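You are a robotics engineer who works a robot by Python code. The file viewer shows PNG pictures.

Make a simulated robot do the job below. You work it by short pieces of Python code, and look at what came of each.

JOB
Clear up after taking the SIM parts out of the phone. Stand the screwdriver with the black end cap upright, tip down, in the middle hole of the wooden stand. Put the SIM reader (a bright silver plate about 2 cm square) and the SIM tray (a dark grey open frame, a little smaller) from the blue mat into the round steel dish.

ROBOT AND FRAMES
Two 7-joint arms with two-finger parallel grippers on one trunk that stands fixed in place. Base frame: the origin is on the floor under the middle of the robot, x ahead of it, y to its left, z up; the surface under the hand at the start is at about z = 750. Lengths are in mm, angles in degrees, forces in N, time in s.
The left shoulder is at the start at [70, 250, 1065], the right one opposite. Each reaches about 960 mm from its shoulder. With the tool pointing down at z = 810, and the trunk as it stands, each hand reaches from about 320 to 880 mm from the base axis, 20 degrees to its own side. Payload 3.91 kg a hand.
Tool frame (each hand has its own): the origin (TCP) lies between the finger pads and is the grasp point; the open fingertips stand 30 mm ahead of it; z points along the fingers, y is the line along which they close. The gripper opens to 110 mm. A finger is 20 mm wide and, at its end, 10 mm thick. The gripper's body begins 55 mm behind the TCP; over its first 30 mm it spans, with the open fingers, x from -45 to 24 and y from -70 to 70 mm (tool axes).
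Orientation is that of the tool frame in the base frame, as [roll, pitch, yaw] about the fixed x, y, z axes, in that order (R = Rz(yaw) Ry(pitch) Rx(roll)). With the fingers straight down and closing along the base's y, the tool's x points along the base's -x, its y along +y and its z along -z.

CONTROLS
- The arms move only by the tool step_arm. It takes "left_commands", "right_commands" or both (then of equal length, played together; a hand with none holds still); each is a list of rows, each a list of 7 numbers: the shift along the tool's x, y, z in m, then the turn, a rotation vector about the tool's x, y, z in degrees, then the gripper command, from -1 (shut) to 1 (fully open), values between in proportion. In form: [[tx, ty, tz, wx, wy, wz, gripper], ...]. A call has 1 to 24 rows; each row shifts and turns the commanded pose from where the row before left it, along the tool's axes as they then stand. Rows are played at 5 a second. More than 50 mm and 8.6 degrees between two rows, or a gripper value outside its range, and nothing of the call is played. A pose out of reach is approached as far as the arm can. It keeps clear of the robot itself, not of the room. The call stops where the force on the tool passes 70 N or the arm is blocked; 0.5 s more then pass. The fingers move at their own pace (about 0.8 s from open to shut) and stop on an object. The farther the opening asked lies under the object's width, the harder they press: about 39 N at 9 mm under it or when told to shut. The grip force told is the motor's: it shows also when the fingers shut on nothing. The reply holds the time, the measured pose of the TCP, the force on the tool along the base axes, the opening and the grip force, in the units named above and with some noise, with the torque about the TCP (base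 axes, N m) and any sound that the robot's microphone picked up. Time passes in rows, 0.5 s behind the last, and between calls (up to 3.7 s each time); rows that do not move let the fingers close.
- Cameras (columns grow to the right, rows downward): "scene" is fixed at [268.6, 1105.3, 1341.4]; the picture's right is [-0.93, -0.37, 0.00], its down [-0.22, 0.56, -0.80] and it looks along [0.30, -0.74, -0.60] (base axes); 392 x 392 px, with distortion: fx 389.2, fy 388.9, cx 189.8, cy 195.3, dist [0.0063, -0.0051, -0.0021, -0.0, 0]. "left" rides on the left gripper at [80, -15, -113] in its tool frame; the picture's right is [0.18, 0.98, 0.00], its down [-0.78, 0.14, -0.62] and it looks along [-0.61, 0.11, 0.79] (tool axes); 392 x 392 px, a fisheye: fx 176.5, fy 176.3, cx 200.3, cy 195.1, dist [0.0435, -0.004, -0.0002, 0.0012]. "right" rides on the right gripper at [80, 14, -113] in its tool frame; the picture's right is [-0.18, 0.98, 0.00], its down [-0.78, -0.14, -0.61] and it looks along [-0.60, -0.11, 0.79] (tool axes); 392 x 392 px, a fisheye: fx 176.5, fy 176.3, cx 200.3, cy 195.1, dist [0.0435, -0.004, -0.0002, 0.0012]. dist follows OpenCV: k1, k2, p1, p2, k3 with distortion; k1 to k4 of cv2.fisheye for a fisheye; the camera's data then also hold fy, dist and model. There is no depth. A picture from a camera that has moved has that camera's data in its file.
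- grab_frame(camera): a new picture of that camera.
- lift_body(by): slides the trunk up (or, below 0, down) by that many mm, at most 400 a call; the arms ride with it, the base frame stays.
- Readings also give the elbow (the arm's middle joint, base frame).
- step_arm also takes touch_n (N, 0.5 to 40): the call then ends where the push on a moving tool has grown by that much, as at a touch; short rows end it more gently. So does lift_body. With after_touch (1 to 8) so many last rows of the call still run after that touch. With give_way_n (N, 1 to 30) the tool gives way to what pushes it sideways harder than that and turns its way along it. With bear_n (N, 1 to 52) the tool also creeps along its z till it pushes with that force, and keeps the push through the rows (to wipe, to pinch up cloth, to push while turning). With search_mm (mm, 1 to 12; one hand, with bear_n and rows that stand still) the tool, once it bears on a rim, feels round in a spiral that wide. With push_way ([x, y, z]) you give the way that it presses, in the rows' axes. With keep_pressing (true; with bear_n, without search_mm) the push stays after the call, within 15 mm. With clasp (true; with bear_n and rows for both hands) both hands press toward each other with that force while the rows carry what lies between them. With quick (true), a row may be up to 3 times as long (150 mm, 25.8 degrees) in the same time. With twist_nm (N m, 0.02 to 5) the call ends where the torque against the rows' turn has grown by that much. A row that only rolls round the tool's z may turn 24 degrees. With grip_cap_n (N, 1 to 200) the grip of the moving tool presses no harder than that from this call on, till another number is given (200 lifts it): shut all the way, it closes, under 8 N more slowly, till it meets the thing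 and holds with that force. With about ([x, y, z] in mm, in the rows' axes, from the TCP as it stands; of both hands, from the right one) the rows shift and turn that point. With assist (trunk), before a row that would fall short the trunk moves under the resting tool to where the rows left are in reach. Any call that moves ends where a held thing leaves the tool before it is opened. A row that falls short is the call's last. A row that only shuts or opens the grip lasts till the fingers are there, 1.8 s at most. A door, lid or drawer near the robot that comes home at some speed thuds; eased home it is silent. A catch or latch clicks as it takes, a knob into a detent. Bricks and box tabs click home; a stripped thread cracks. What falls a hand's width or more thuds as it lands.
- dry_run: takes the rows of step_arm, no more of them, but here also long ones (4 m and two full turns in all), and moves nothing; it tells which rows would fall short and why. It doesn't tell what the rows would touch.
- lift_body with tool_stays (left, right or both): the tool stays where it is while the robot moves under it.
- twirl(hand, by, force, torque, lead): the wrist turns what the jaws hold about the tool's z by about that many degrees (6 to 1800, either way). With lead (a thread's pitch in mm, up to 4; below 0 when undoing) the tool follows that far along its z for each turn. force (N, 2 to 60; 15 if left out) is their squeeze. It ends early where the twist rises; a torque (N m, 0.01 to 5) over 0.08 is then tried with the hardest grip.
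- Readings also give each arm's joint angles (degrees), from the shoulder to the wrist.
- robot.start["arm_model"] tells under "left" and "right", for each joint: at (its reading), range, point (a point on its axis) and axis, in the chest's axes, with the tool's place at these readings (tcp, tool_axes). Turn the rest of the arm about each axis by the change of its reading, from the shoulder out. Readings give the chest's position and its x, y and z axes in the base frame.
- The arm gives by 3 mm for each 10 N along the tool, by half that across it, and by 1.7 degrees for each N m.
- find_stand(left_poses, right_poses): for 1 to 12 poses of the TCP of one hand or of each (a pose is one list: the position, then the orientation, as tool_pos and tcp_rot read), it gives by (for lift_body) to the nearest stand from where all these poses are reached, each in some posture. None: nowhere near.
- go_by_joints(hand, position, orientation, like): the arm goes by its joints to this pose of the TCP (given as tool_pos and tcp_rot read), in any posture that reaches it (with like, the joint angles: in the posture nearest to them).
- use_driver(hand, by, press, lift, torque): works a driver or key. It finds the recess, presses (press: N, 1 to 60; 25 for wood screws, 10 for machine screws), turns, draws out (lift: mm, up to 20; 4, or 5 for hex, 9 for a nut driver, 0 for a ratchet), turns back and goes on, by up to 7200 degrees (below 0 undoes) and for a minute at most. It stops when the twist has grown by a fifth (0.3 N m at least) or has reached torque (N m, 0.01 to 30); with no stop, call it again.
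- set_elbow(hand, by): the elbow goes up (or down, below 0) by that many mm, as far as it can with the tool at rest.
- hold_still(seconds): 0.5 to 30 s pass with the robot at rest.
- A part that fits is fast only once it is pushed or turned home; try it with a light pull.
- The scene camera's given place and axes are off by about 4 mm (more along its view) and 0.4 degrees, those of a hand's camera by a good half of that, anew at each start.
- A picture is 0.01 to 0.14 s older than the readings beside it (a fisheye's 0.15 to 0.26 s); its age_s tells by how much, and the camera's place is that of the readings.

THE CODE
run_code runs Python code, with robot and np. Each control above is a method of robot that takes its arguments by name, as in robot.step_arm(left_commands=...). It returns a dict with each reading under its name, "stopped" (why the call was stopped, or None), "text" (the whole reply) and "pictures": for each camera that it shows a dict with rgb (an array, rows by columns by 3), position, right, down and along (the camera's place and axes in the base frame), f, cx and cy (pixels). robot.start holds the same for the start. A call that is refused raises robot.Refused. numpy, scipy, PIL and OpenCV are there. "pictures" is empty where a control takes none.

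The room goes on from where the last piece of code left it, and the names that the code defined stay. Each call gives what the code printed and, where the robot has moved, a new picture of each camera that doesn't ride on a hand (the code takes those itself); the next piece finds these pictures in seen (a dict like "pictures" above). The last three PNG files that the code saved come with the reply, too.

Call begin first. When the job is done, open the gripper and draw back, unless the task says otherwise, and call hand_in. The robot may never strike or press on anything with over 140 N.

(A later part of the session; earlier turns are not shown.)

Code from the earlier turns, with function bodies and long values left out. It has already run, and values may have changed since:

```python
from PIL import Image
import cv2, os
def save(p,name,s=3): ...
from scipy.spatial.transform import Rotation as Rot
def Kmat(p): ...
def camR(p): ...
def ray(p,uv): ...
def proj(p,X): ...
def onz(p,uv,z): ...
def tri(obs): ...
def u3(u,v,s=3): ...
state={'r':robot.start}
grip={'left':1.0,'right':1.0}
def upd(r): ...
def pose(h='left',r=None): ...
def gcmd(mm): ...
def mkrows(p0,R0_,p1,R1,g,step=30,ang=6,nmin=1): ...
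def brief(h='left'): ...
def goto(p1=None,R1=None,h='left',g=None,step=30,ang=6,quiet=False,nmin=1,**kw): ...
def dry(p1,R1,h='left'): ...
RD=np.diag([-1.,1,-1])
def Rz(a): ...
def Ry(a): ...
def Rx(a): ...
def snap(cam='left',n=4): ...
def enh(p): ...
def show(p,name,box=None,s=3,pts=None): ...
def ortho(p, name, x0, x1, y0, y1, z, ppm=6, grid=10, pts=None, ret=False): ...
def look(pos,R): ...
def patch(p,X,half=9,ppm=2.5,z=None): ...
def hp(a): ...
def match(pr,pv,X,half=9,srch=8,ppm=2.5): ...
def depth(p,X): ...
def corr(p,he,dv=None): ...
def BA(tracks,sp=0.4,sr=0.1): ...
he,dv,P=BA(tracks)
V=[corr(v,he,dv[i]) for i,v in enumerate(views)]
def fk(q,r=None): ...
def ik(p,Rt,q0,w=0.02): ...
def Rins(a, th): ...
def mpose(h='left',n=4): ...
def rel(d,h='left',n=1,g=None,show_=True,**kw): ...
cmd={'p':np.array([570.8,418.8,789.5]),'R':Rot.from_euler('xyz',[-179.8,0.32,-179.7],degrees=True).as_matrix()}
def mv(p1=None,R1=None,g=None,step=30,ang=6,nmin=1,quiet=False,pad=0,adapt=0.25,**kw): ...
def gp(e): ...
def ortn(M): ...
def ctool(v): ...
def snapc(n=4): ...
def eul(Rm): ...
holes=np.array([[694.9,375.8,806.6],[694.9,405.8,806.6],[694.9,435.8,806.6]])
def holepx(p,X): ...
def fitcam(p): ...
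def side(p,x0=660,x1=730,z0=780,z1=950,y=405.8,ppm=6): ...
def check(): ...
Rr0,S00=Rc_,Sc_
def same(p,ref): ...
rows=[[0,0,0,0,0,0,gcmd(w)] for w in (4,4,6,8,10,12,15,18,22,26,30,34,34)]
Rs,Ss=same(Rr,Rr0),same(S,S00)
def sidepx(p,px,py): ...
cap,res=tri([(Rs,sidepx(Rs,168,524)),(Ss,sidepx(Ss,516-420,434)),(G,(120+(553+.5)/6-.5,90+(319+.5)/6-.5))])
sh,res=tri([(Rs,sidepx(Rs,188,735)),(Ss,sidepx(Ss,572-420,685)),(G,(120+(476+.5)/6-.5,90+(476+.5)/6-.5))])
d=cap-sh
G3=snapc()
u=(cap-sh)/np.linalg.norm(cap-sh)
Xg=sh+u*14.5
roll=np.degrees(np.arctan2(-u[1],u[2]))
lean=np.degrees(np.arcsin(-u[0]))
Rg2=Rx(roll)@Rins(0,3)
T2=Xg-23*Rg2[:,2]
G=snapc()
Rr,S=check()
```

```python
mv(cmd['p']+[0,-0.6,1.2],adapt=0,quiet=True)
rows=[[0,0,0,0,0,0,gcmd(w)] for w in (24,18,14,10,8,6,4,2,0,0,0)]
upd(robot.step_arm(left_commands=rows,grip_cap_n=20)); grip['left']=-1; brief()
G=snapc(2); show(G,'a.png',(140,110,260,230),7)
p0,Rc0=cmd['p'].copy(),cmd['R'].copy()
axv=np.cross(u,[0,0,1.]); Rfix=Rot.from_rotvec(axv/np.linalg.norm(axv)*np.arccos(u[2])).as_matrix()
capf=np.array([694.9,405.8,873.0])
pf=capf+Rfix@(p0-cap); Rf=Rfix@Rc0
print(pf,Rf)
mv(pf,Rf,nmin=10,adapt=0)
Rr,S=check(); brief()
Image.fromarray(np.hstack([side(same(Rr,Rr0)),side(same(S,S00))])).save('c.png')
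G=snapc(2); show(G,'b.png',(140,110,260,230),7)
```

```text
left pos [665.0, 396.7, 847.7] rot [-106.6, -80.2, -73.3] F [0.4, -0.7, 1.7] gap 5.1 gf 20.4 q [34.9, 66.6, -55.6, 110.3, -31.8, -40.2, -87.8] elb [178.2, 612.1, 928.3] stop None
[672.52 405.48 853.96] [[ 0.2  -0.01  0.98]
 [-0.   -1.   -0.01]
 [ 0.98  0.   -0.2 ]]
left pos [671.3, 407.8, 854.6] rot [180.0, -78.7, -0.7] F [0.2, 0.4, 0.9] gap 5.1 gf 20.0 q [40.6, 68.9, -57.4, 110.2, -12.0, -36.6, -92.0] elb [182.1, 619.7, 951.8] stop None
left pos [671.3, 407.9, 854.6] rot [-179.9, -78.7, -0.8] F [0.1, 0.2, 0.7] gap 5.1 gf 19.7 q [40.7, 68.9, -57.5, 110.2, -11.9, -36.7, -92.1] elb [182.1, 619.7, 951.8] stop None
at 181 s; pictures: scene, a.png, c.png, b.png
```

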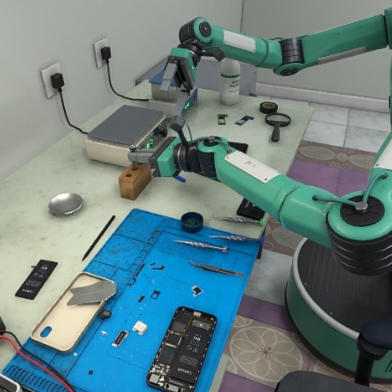

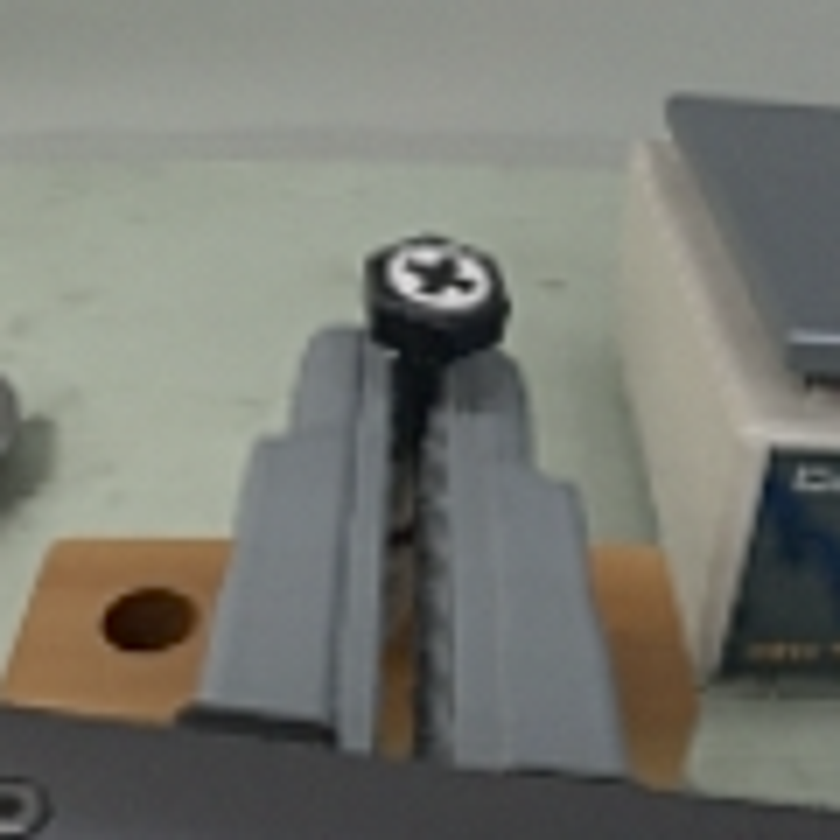

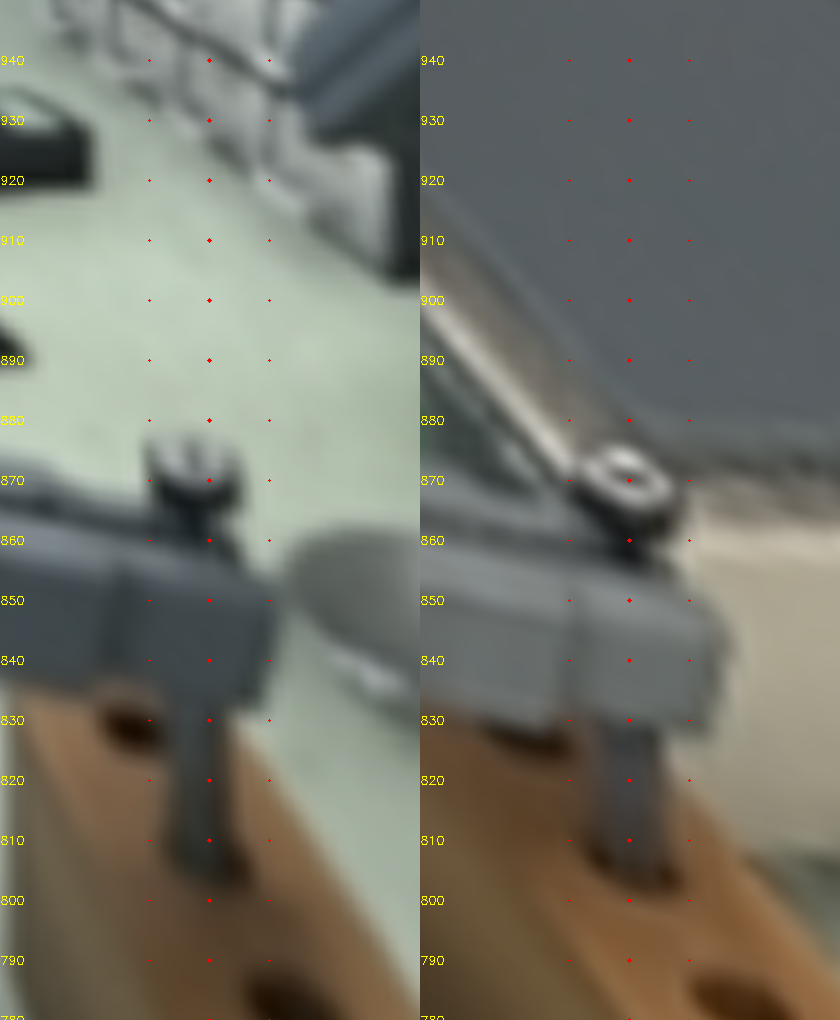

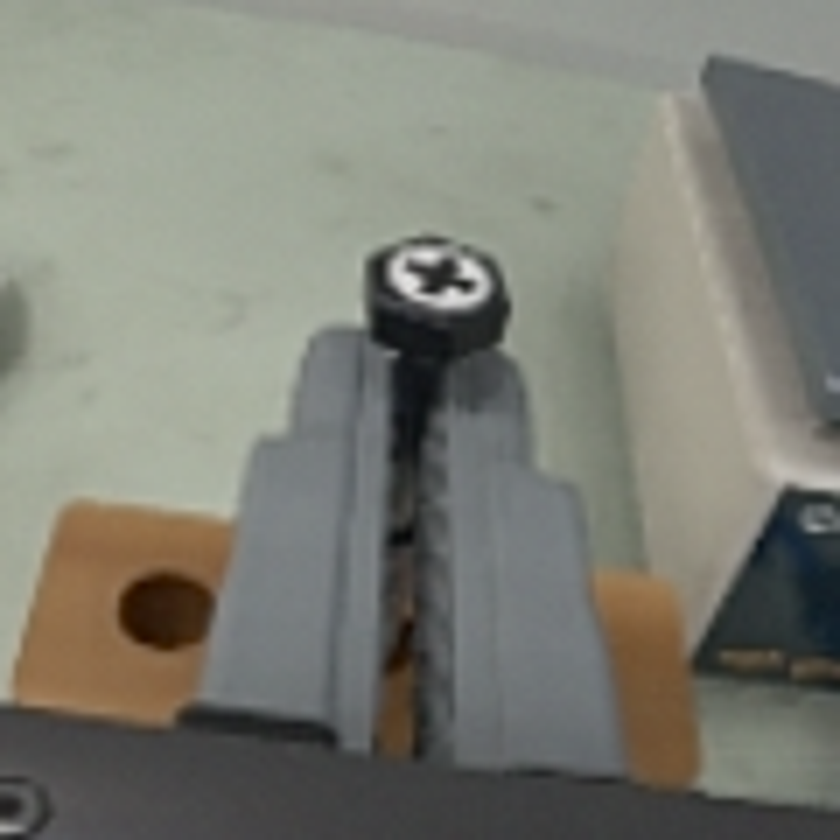

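```python
upd(robot.hold_still(seconds=3)); brief()
if state['r']['left_wrist_force'][2]<0.4:
    mv(cmd['p']+[0,0,-2.5],step=0.4,touch_n=1.5,adapt=0); upd(robot.hold_still(seconds=2)); brief()
rows=[[0,0,0,0,0,0,gcmd(w)] for w in (3,4,4.5,5,5.5,6,6.5,7,7.5,8,8.5,9,9.5,10,10.5,11,11.5,12,12.5,13,14,15,16,17)]
upd(robot.step_arm(left_commands=rows)); grip['left']=gcmd(17); brief()
G=snapc(2); show(G,'a.png',(140,110,260,230),7)
upd(robot.hold_still(seconds=4))
G=snapc(2); show(G,'b.png',(140,110,260,230),7)
Rr,S=check()
Image.fromarray(np.hstack([side(same(Rr,Rr0)),side(same(S,S00))])).save('c.png')
```

```text
left pos [671.2, 407.9, 854.6] rot [-179.9, -78.7, -1.0] F [-0.5, 0.3, 1.4] gap 5.1 gf 20.2 q [40.7, 68.9, -57.5, 110.2, -11.9, -36.7, -92.1] elb [182.1, 619.7, 951.8] stop None
left pos [671.6, 407.9, 854.5] rot [178.9, -78.7, 0.2] F [-0.1, 0.8, -0.4] gap 16.9 gf 0.1 q [40.5, 68.9, -57.3, 110.2, -12.1, -36.6, -91.7] elb [180.8, 619.6, 953.2] stop None
at 195 s; pictures: scene, a.png, b.png, c.png
```

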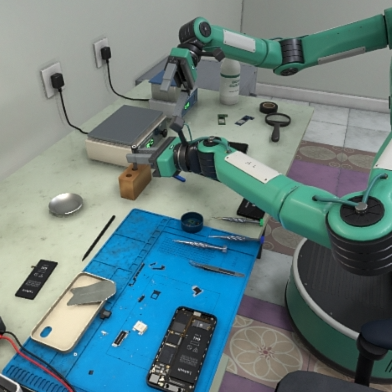

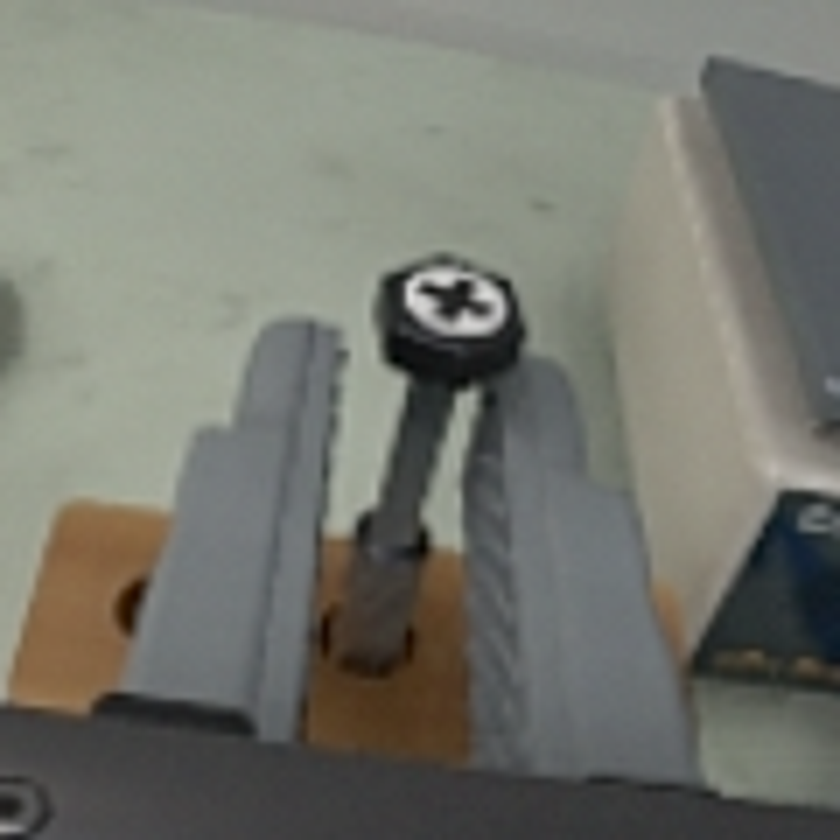

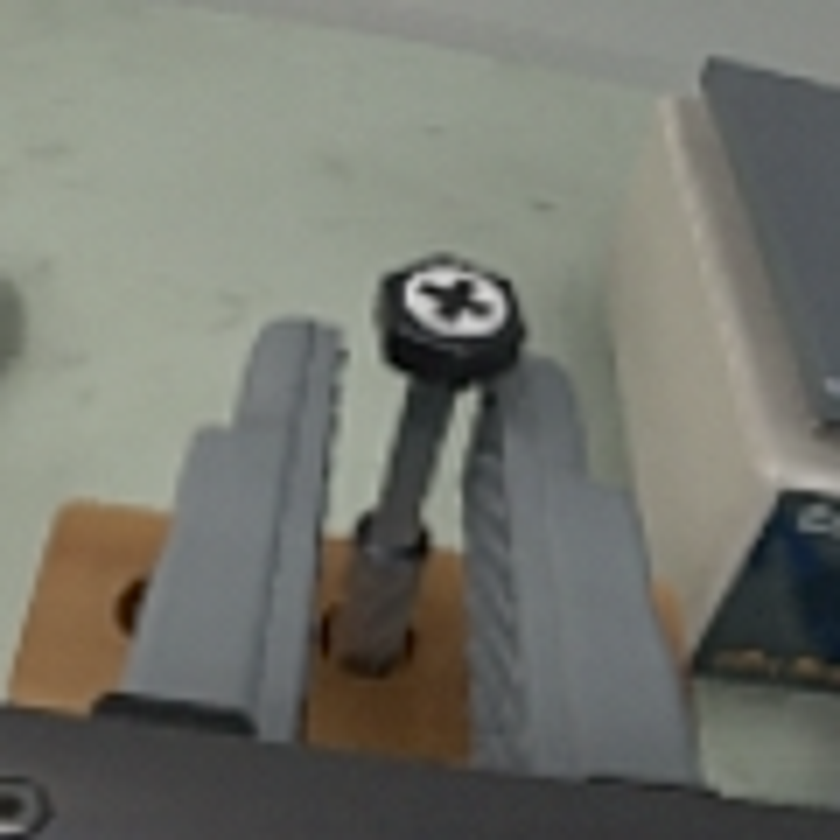

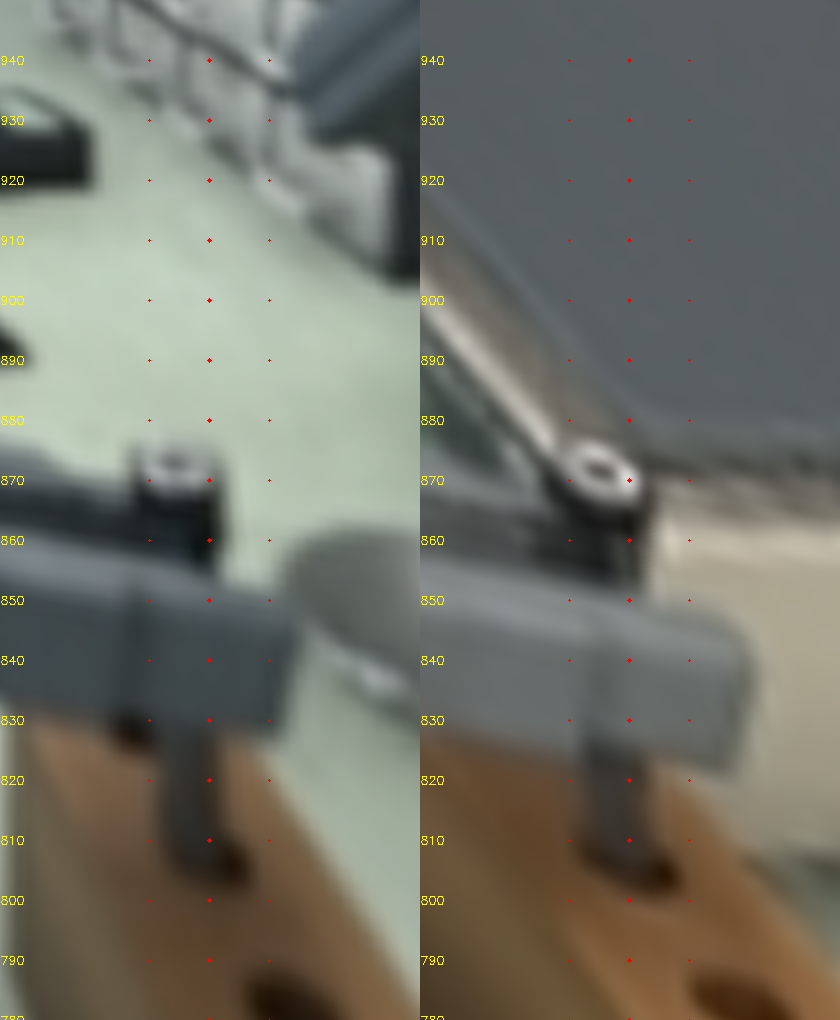

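```python
rows=[[0,0,0,0,0,0,gcmd(w)] for w in (22,28,34,40,46,46)]
upd(robot.step_arm(left_commands=rows)); grip['left']=gcmd(46)
mv(cmd['p']-60*cmd['R'][:,2],step=6,adapt=0.2)
Rr,S=check()
Image.fromarray(np.hstack([side(same(Rr,Rr0)),side(same(S,S00))])).save('c.png')
G=snapc(2); show(G,'b.png',(120,90,280,250),6)
mv([590,420,950],step=15)
goto([600,150,1000],Rx(30)@RD,h='right',step=20,ang=4)
goto([577,62,1006],RD,h='right',step=20,ang=4)
```

```text
left pos [614.2, 407.5, 865.0] rot [179.1, -78.2, 0.0] F [0.6, -0.6, -0.1] gap 46.1 gf 0.1 q [35.8, 76.7, -56.2, 120.0, -14.6, -40.0, -86.4] elb [144.3, 634.3, 984.5] stop None
left pos [589.0, 420.6, 950.7] rot [179.2, -78.2, -0.1] F [0.1, 0.1, 0.1] gap 46.1 gf 0.1 q [41.9, 85.6, -53.0, 127.3, 0.6, -40.0, -93.2] elb [109.8, 648.3, 1040.0] stop None
right pos [599.6, 151.2, 1001.5] rot [149.9, 0.2, 179.7] F [-0.2, 1.5, 0.2] gap 109.8 gf 0.1 q [79.2, 2.7, -58.6, 80.4, 81.7, -88.9, 72.8] elb [466.1, -252.3, 999.6] stop None
right pos [578.9, 62.3, 1004.0] rot [180.0, -0.3, -180.0] F [0.9, -0.3, 0.2] gap 109.8 gf 0.0 q [93.4, 7.0, -74.6, 82.1, 91.4, -106.0, 75.8] elb [468.8, -282.4, 1095.5] stop None
at 206 s; pictures: scene, c.png, b.png
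```

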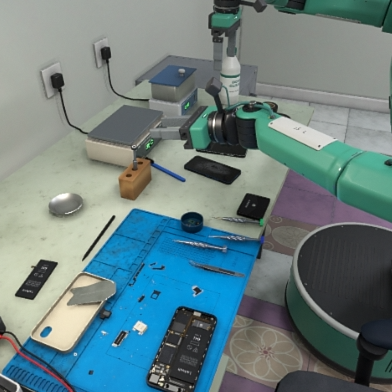

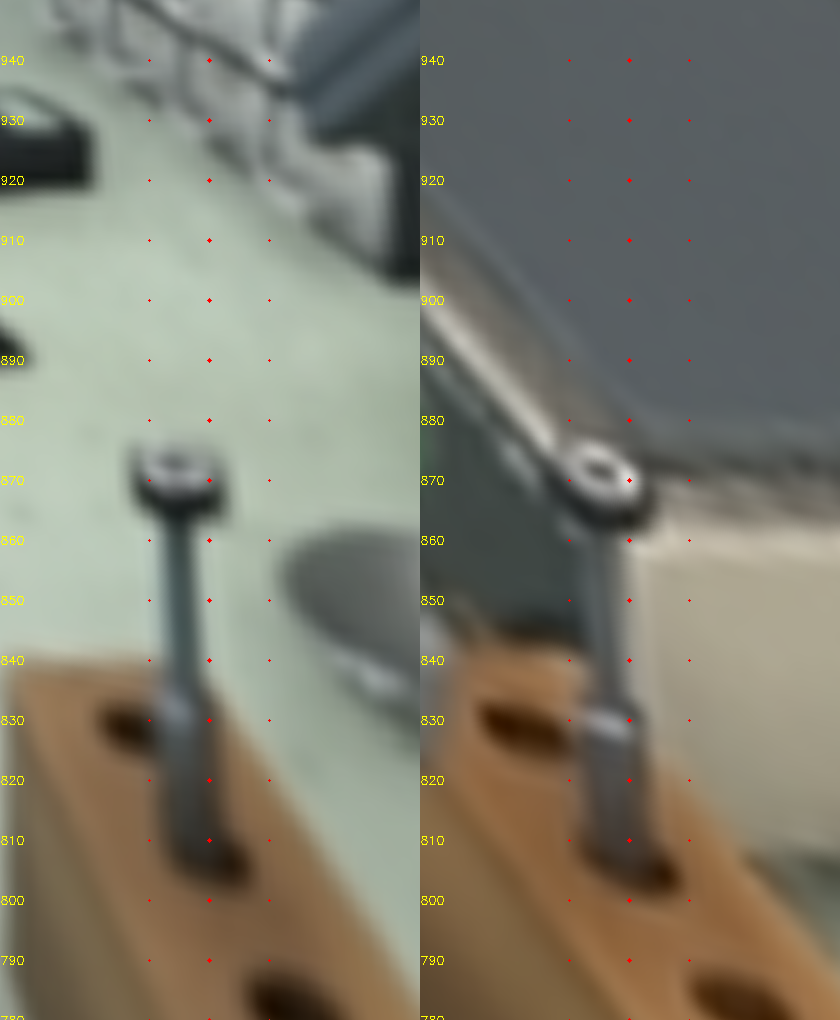

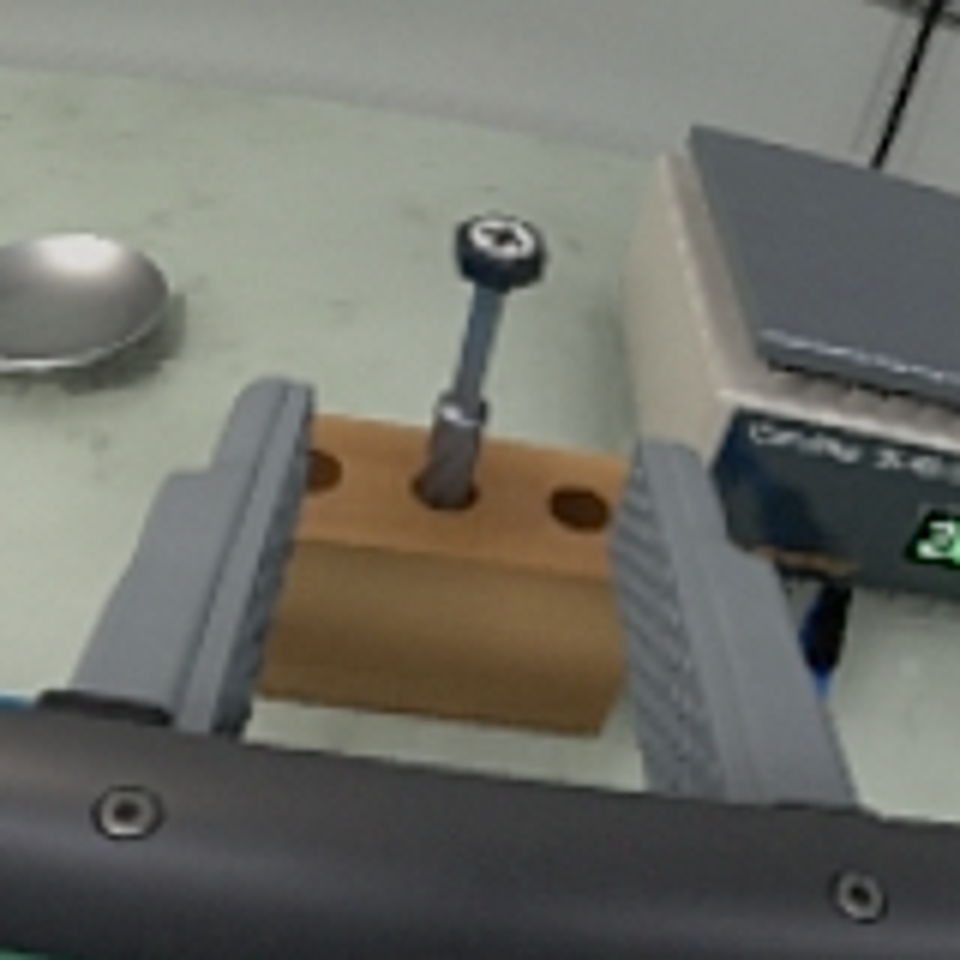

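```python
mv([555,440,950],Rins(0,50),ang=4); mv([520,460,950],Rz(-180)@RD,ang=4)
mv(None,Rz(-90)@RD); mv(None,RD)
ims=[]
for i in [8,9,10]:
    ortho(V[i],'t.png',470,535,675,805,753,9); ims.append(np.array(Image.open('t.png')))
Image.fromarray(np.vstack(ims[1:])).save('a.png'); Image.fromarray(ims[0]).save('b.png')
ims=[]
for i in [11,14]:
    ortho(V[i],'t.png',760,870,485,595,762,6); ims.append(np.array(Image.open('t.png')))
Image.fromarray(np.hstack(ims)).save('c.png'); os.remove('t.png')
print(P[(P[:,1]>680)&(P[:,1]<830)&(P[:,0]<545)&(P[:,0]>460)])
```

```text
left pos [553.2, 441.3, 949.8] rot [-179.8, -40.3, -0.1] F [-0.8, 0.0, -0.1] gap 46.1 gf 0.2 q [57.1, 84.1, -50.0, 122.7, 65.4, -66.1, -138.8] elb [128.8, 645.2, 1048.0] stop None
left pos [521.4, 459.9, 950.6] rot [-180.0, -0.1, 0.1] F [-1.0, 0.0, 0.1] gap 46.1 gf 0.1 q [67.2, 71.2, -50.1, 105.6, 87.5, -109.1, -148.7] elb [208.1, 623.8, 1021.7] stop None
left pos [520.3, 459.4, 949.3] rot [179.7, 0.1, 90.1] F [-0.4, -0.2, 0.8] gap 46.1 gf 0.1 q [67.4, 71.3, -50.1, 105.7, 87.7, -109.1, -58.5] elb [206.6, 623.4, 1020.3] stop None
left pos [520.0, 462.2, 949.5] rot [179.9, 0.4, -180.0] F [-0.1, 0.0, -0.2] gap 46.1 gf 0.1 q [65.5, 70.9, -48.0, 105.7, 86.8, -109.7, 31.3] elb [206.0, 623.1, 1016.7] stop None
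[[515.06 814.26 753.66]
 [500.05 759.21 753.32]
 [514.08 791.67 753.3 ]
 [509.99 726.21 751.36]
 [492.5  781.95 752.57]
 [506.5  777.74 752.18]
 [520.29 711.51 751.47]
 [486.61 766.2  753.12]
 [522.89 722.94 752.18]
 [526.04 767.28 751.05]
 [495.53 691.02 751.67]
 [508.97 690.21 751.63]
 [504.79 703.55 751.7 ]
 [503.9  763.13 753.39]
 [513.6  734.94 751.3 ]
 [523.88 723.21 752.21]
 [525.66 766.85 751.1 ]
 [539.65 745.1  751.23]]
at 218 s; pictures: scene, a.png, b.png, c.png
```

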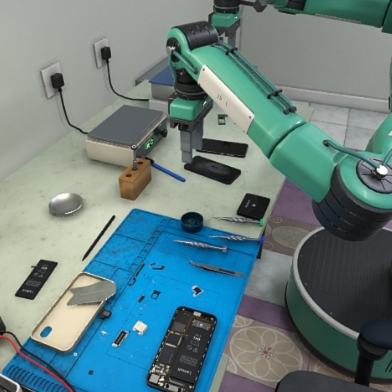

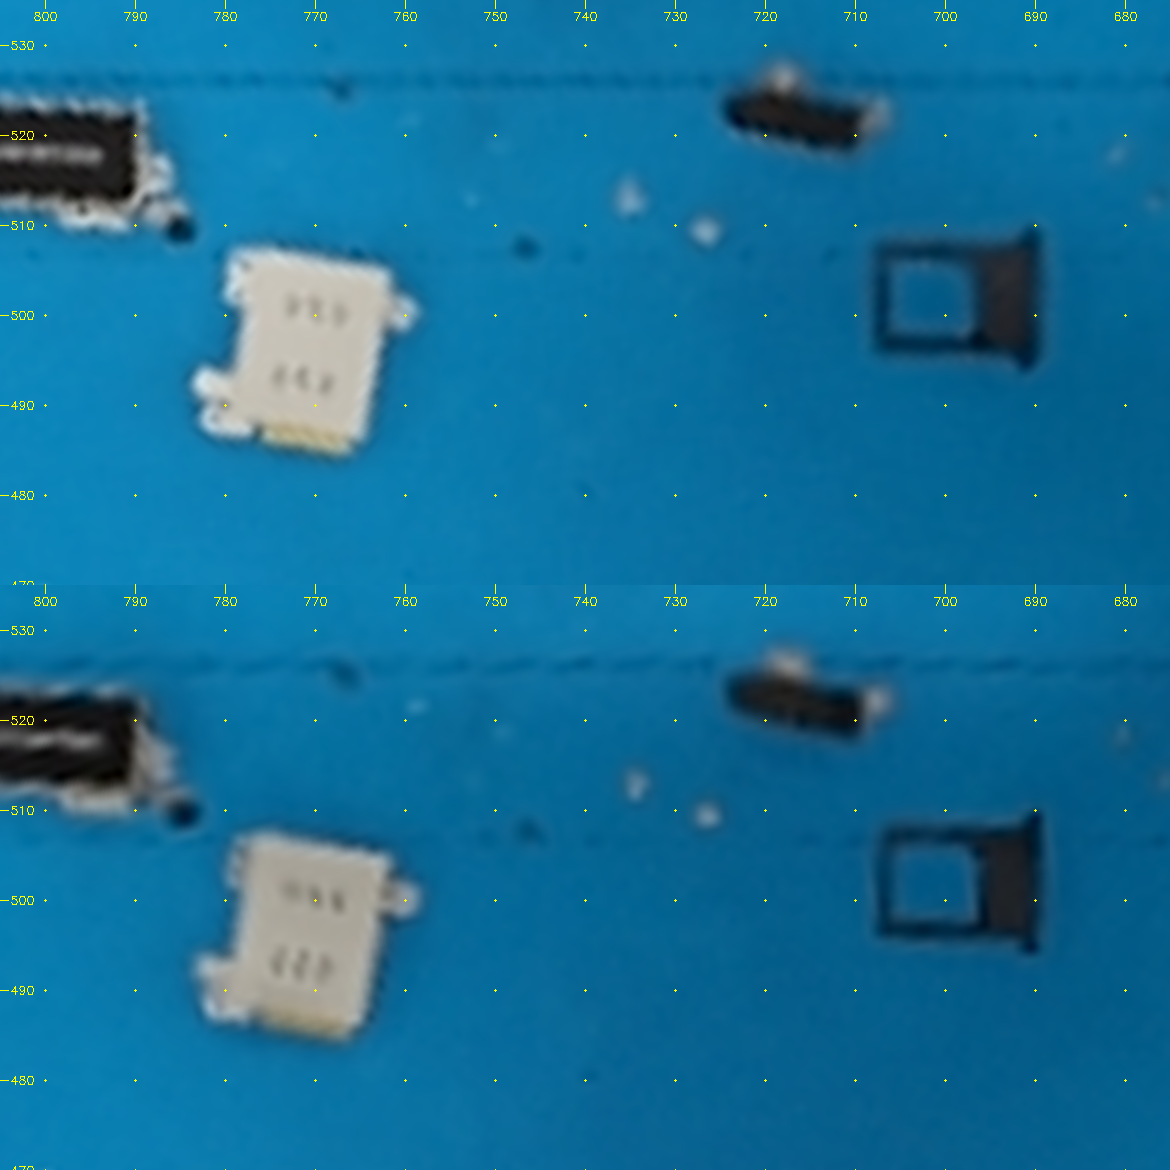

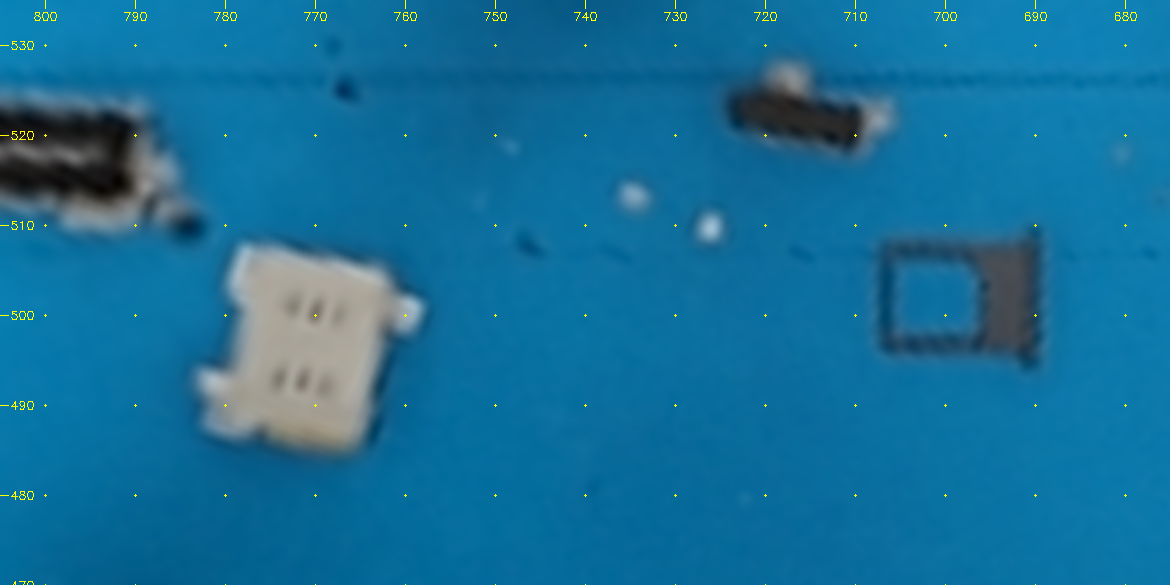

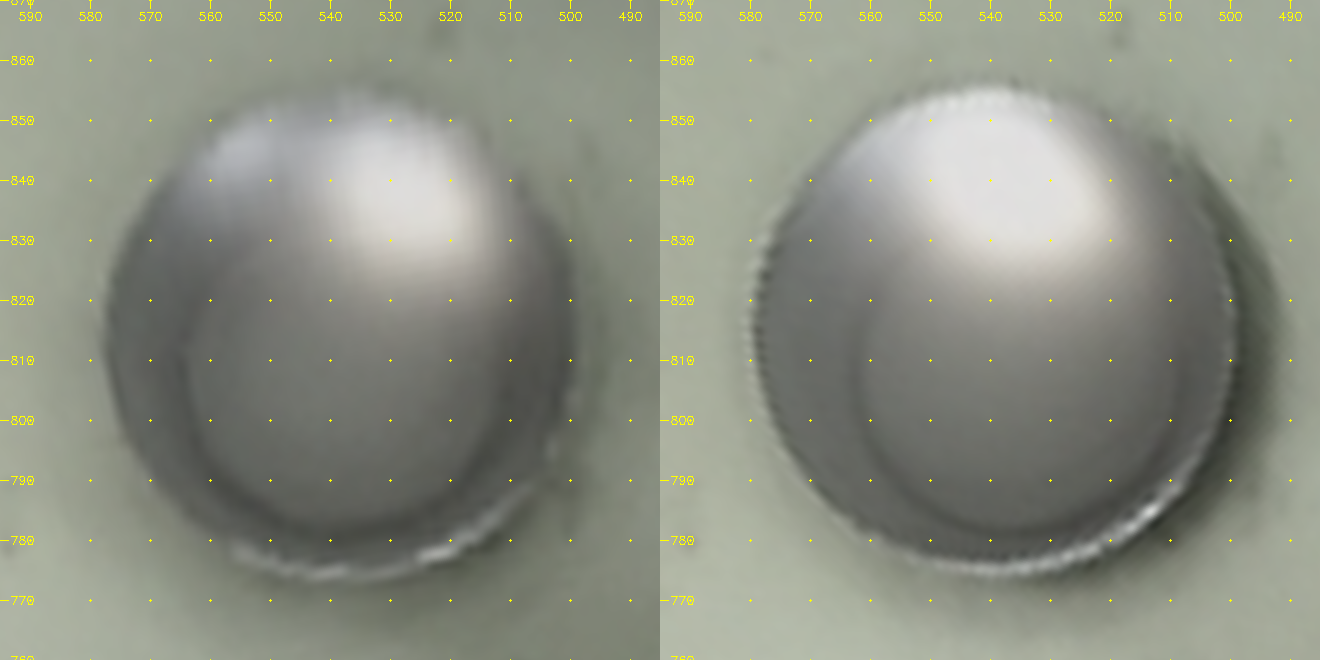

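```python
for t in (10,15,20,25):
    Rd=Rz(21)@Ry(-t)@RD; T=np.array([813.5,538.5,756])-30*Rd[:,2]
    qq,e=ik(T,Rd,np.array([78.7,41,-52,43.9,61.3,-104,-3.5])); print(t,round(e,1),qq,fk(qq)[2][[3,5]].ravel())
Rq=Rz(81.5)@RD
rc=np.array([496.3,770.3,751.3])
mv([500,700,900],Rz(40)@RD,g=gcmd(29)); mv(rc+[0,0,80],Rq,step=20); mv(rc+[0,0,45],Rq,step=8)
G=snapc(); show(G,'a.png',(140,110,260,230),8)
ortho(G,'b.png',470,530,740,805,753,12)
print(cmd['p'],G['ct'][0],G['tool'][0],eul(G['ct'][1]),eul(G['tool'][1]))
```

```text
10 0.0 [ 76.22  29.19 -53.12  20.58  56.33 -78.83   8.98] [420.08 430.13 991.65 777.78 524.78 972.66]
15 0.0 [ 70.89  34.67 -51.2   34.83  54.63 -77.49  15.58] [393.83 463.72 966.29 760.31 518.09 968.5 ]
20 0.0 [ 66.97  38.08 -49.78  43.83  52.6  -74.69  20.06] [374.   483.68 950.09 743.23 511.54 962.73]
25 0.0 [ 63.49  40.65 -48.49  50.77  50.07 -71.36  23.87] [356.7  498.24 937.12 726.69 505.19 955.39]
left pos [499.2, 698.7, 903.3] rot [-180.0, 0.3, -139.9] F [-0.8, -0.3, -0.3] gap 29.2 gf 0.1 q [58.2, 82.9, -48.9, 79.8, 84.4, -98.3, 35.2] elb [133.6, 644.1, 1041.0] stop None
left pos [497.0, 769.3, 833.3] rot [179.9, -0.3, -98.4] F [0.0, -0.5, -0.5] gap 29.2 gf 0.0 q [52.7, 80.0, -49.7, 65.3, 83.1, -90.6, 64.8] elb [146.4, 643.5, 1026.0] stop None
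left pos [496.4, 770.7, 796.5] rot [179.9, -0.3, -98.5] F [0.1, -0.8, -0.2] gap 29.2 gf 0.0 q [49.1, 79.3, -50.5, 64.5, 84.1, -86.2, 64.4] elb [144.5, 638.7, 1018.3] stop None
[496.32 770.4  796.35] [495.17 770.15 796.84] [496.3 770.6 796.6] [179.9   -0.28 -98.55] [179.9  -0.3 -98.5]
at 224 s; pictures: scene, a.png, b.png
```

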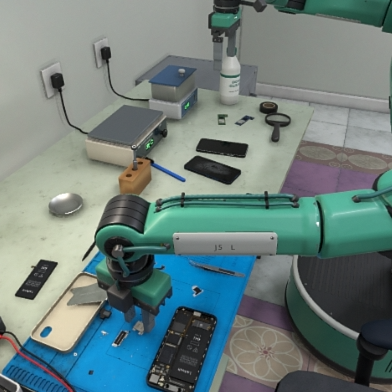

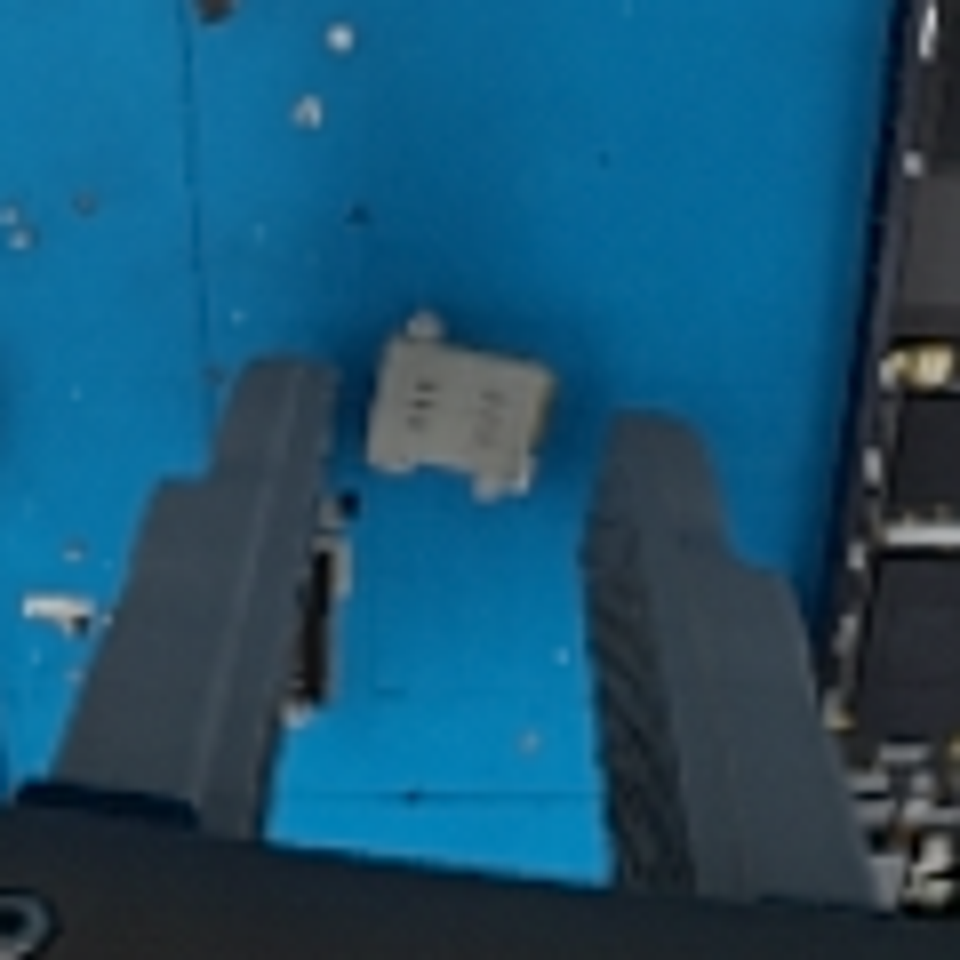

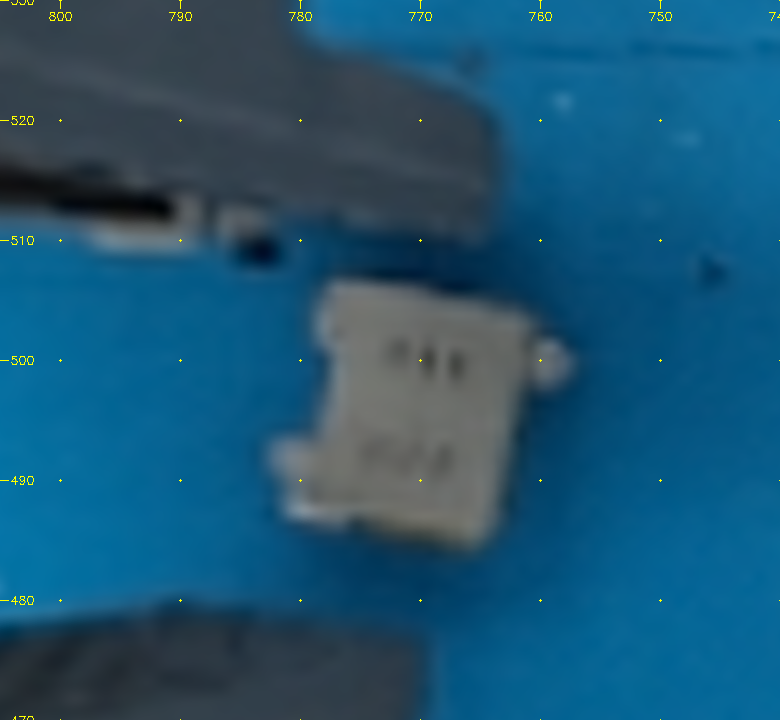

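```python
cmd['R']=Rot.from_euler('xyz',[179.9,-0.28,-98.5],degrees=True).as_matrix()
mv(rc+[0,-0.5,36],Rq,step=3,adapt=0.2)
mv(np.array([*cmd['p'][:2],777]),Rq,step=0.5,touch_n=2,adapt=0)
upd(robot.hold_still(seconds=2)); brief()
G=snapc(); show(G,'a.png',(140,110,260,230),8)
print(cmd['p'],G['ct'][0],G['tool'][0],eul(G['ct'][1]),eul(G['tool'][1]))
```

```text
left pos [496.2, 769.4, 786.5] rot [-180.0, 0.3, -98.5] F [-0.1, -0.3, 0.8] gap 29.2 gf 0.1 q [48.1, 79.1, -50.7, 64.5, 83.9, -84.6, 64.6] elb [146.5, 639.3, 1016.0] stop None
left pos [495.7, 770.5, 783.1] rot [-180.0, 0.3, -98.4] F [-1.0, -0.7, 0.6] gap 29.2 gf 0.0 q [47.8, 78.9, -50.8, 64.1, 83.9, -84.2, 64.4] elb [145.1, 638.3, 1010.9] stop stopped in row 9 (left hand): the force on the tool changed by as much as was asked; the commanded pose now lies on the row's line, as far along as the tool got
left pos [495.7, 770.5, 783.1] rot [-180.0, 0.3, -98.5] F [-0.2, -0.7, 1.4] gap 29.2 gf 0.2 q [47.8, 78.9, -50.8, 64.1, 83.9, -84.2, 64.4] elb [145.1, 638.3, 1010.9] stop None
[496.28 769.72 783.1 ] [496.84 771.62 783.47] [495.7 770.5 783.1] [-179.95    0.35  -98.39] [-180.     0.3  -98.5]
at 230 s; pictures: scene, a.png
```

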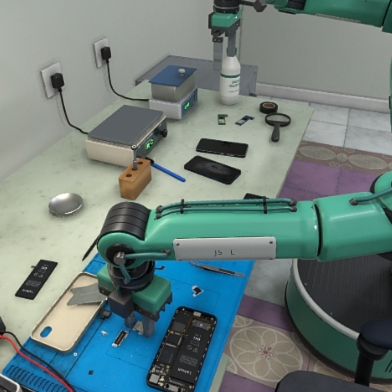

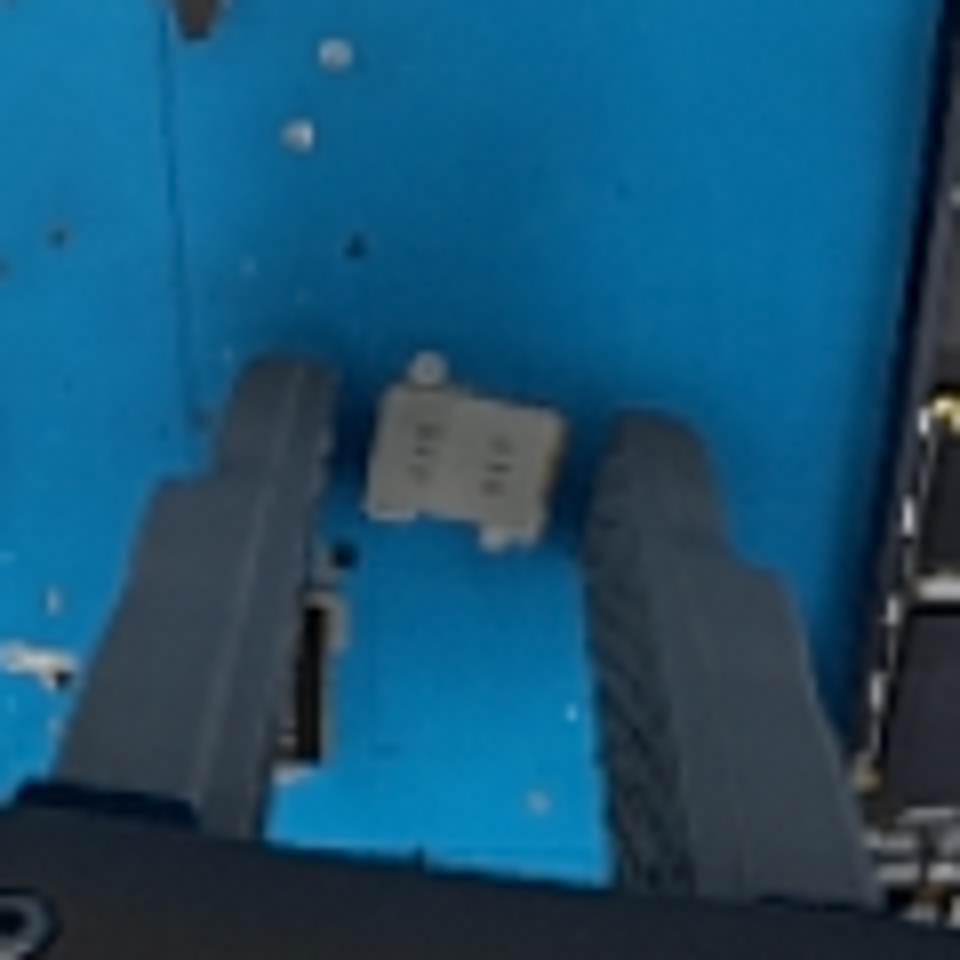

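```python
rows=[[0,0,0,0,0,0,gcmd(w)] for w in (26,24,22,20,18,16,14,12,10,10,10,10)]
upd(robot.step_arm(left_commands=rows,grip_cap_n=10)); grip['left']=gcmd(10); brief()
G=snapc(); show(G,'a.png',(140,110,260,230),8)
mv(cmd['p']+[0,0,12],step=1.5,adapt=0)
G=snapc(); show(G,'b.png',(140,110,260,230),8); brief()
```

```text
left pos [495.4, 770.3, 783.0] rot [180.0, 0.2, -98.5] F [0.6, 0.0, 1.2] gap 18.6 gf 10.9 q [47.8, 78.9, -50.7, 64.1, 84.1, -84.3, 64.3] elb [145.1, 638.3, 1010.9] stop None
left pos [495.5, 770.8, 795.9] rot [-179.9, 0.2, -98.5] F [-0.9, -0.3, -0.5] gap 18.6 gf 11.3 q [48.6, 79.4, -50.1, 64.8, 83.8, -85.8, 64.5] elb [143.3, 641.6, 1015.7] stop None
left pos [495.4, 770.9, 795.8] rot [180.0, 0.2, -98.5] F [-0.1, -0.2, -0.3] gap 18.6 gf 10.9 q [48.6, 79.4, -50.1, 64.8, 83.9, -85.8, 64.5] elb [143.3, 641.6, 1015.7] stop None
at 236 s; pictures: scene, a.png, b.png
```

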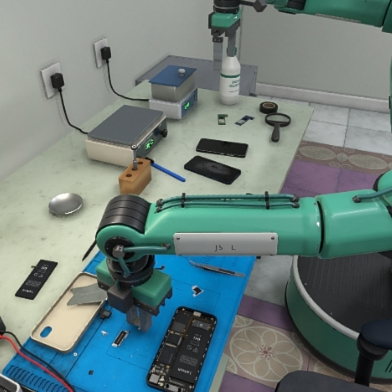

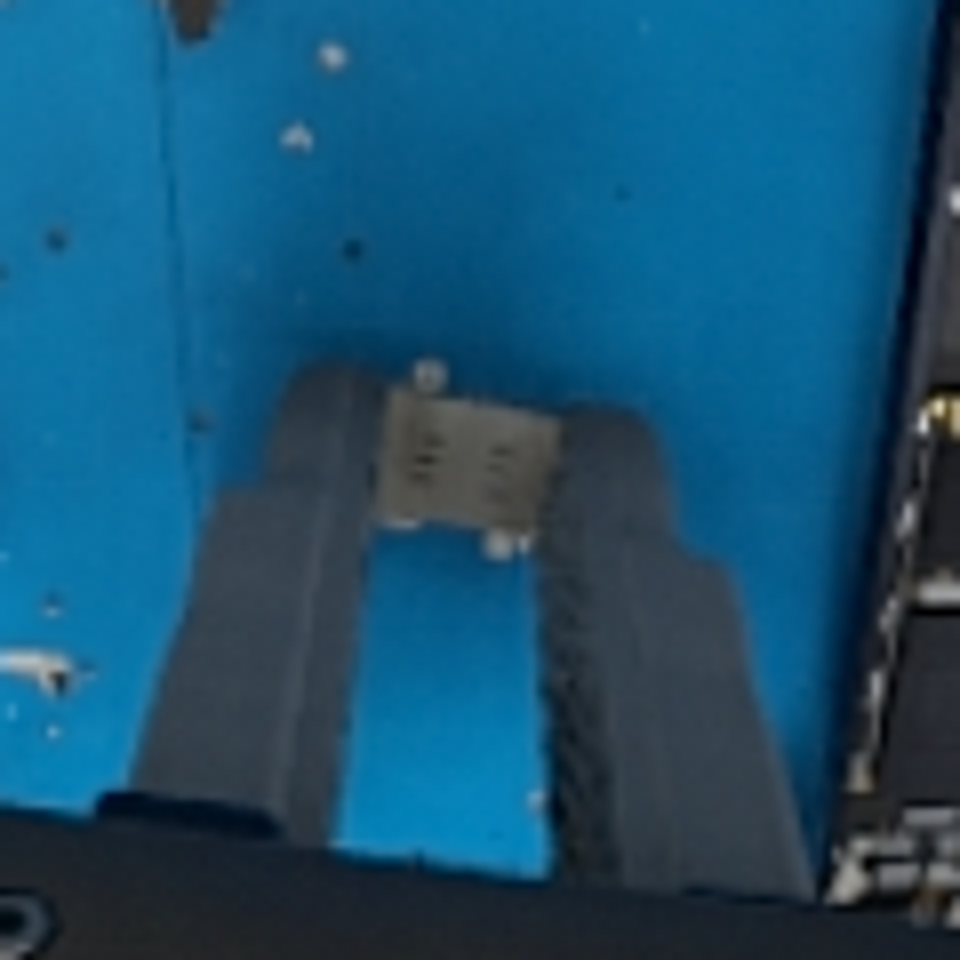

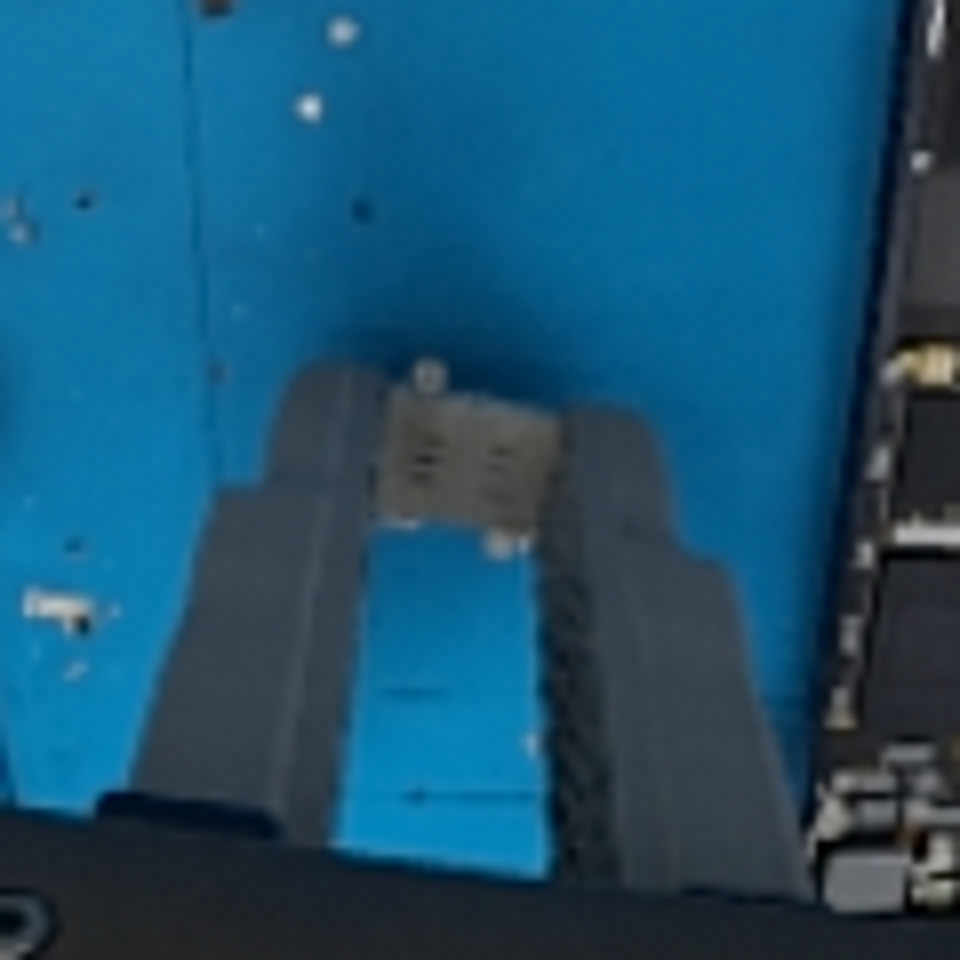

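```python
mv(cmd['p']+[0,0,30],step=8,adapt=0.1)
Rd=Rz(21)@Ry(-15)@RD
rad=np.array([np.cos(np.radians(21)),np.sin(np.radians(21)),0]); dc=np.array([813.5,538.5,751.5])
mv([640,630,825],Rz(21)@Ry(-8)@RD,step=15,ang=4)
G=snapc(2); show(G,'a.png',(140,110,260,230),6)
def dpos(off,h): return dc+off*rad+[0,0,h]-30*Rd[:,2]
dry(dpos(10,3),Rd)
mv(dpos(10,40),Rd,step=15,ang=4)
G=snapc(2); show(G,'b.png',(120,90,280,250),6,[dc,dc+10*rad])
```

```text
left pos [497.3, 769.3, 825.7] rot [-179.9, 0.2, -98.5] F [0.0, 1.4, -0.4] gap 18.6 gf 11.5 q [50.8, 80.1, -48.8, 65.9, 83.0, -89.2, 65.0] elb [145.2, 642.3, 1023.0] stop None
left pos [640.3, 631.6, 824.3] rot [179.5, 8.0, -159.0] F [-0.1, -0.1, 0.1] gap 18.6 gf 11.8 q [61.6, 63.8, -52.8, 69.2, 71.1, -88.4, 21.5] elb [244.6, 602.8, 984.7] stop None
every row is in reach
left pos [816.4, 538.1, 820.9] rot [179.6, 15.2, -159.0] F [0.3, 0.8, -0.2] gap 18.6 gf 11.5 q [75.4, 35.1, -55.3, 34.6, 57.1, -79.4, 16.1] elb [398.3, 468.4, 986.8] stop None
at 245 s; pictures: scene, a.png, b.png
```

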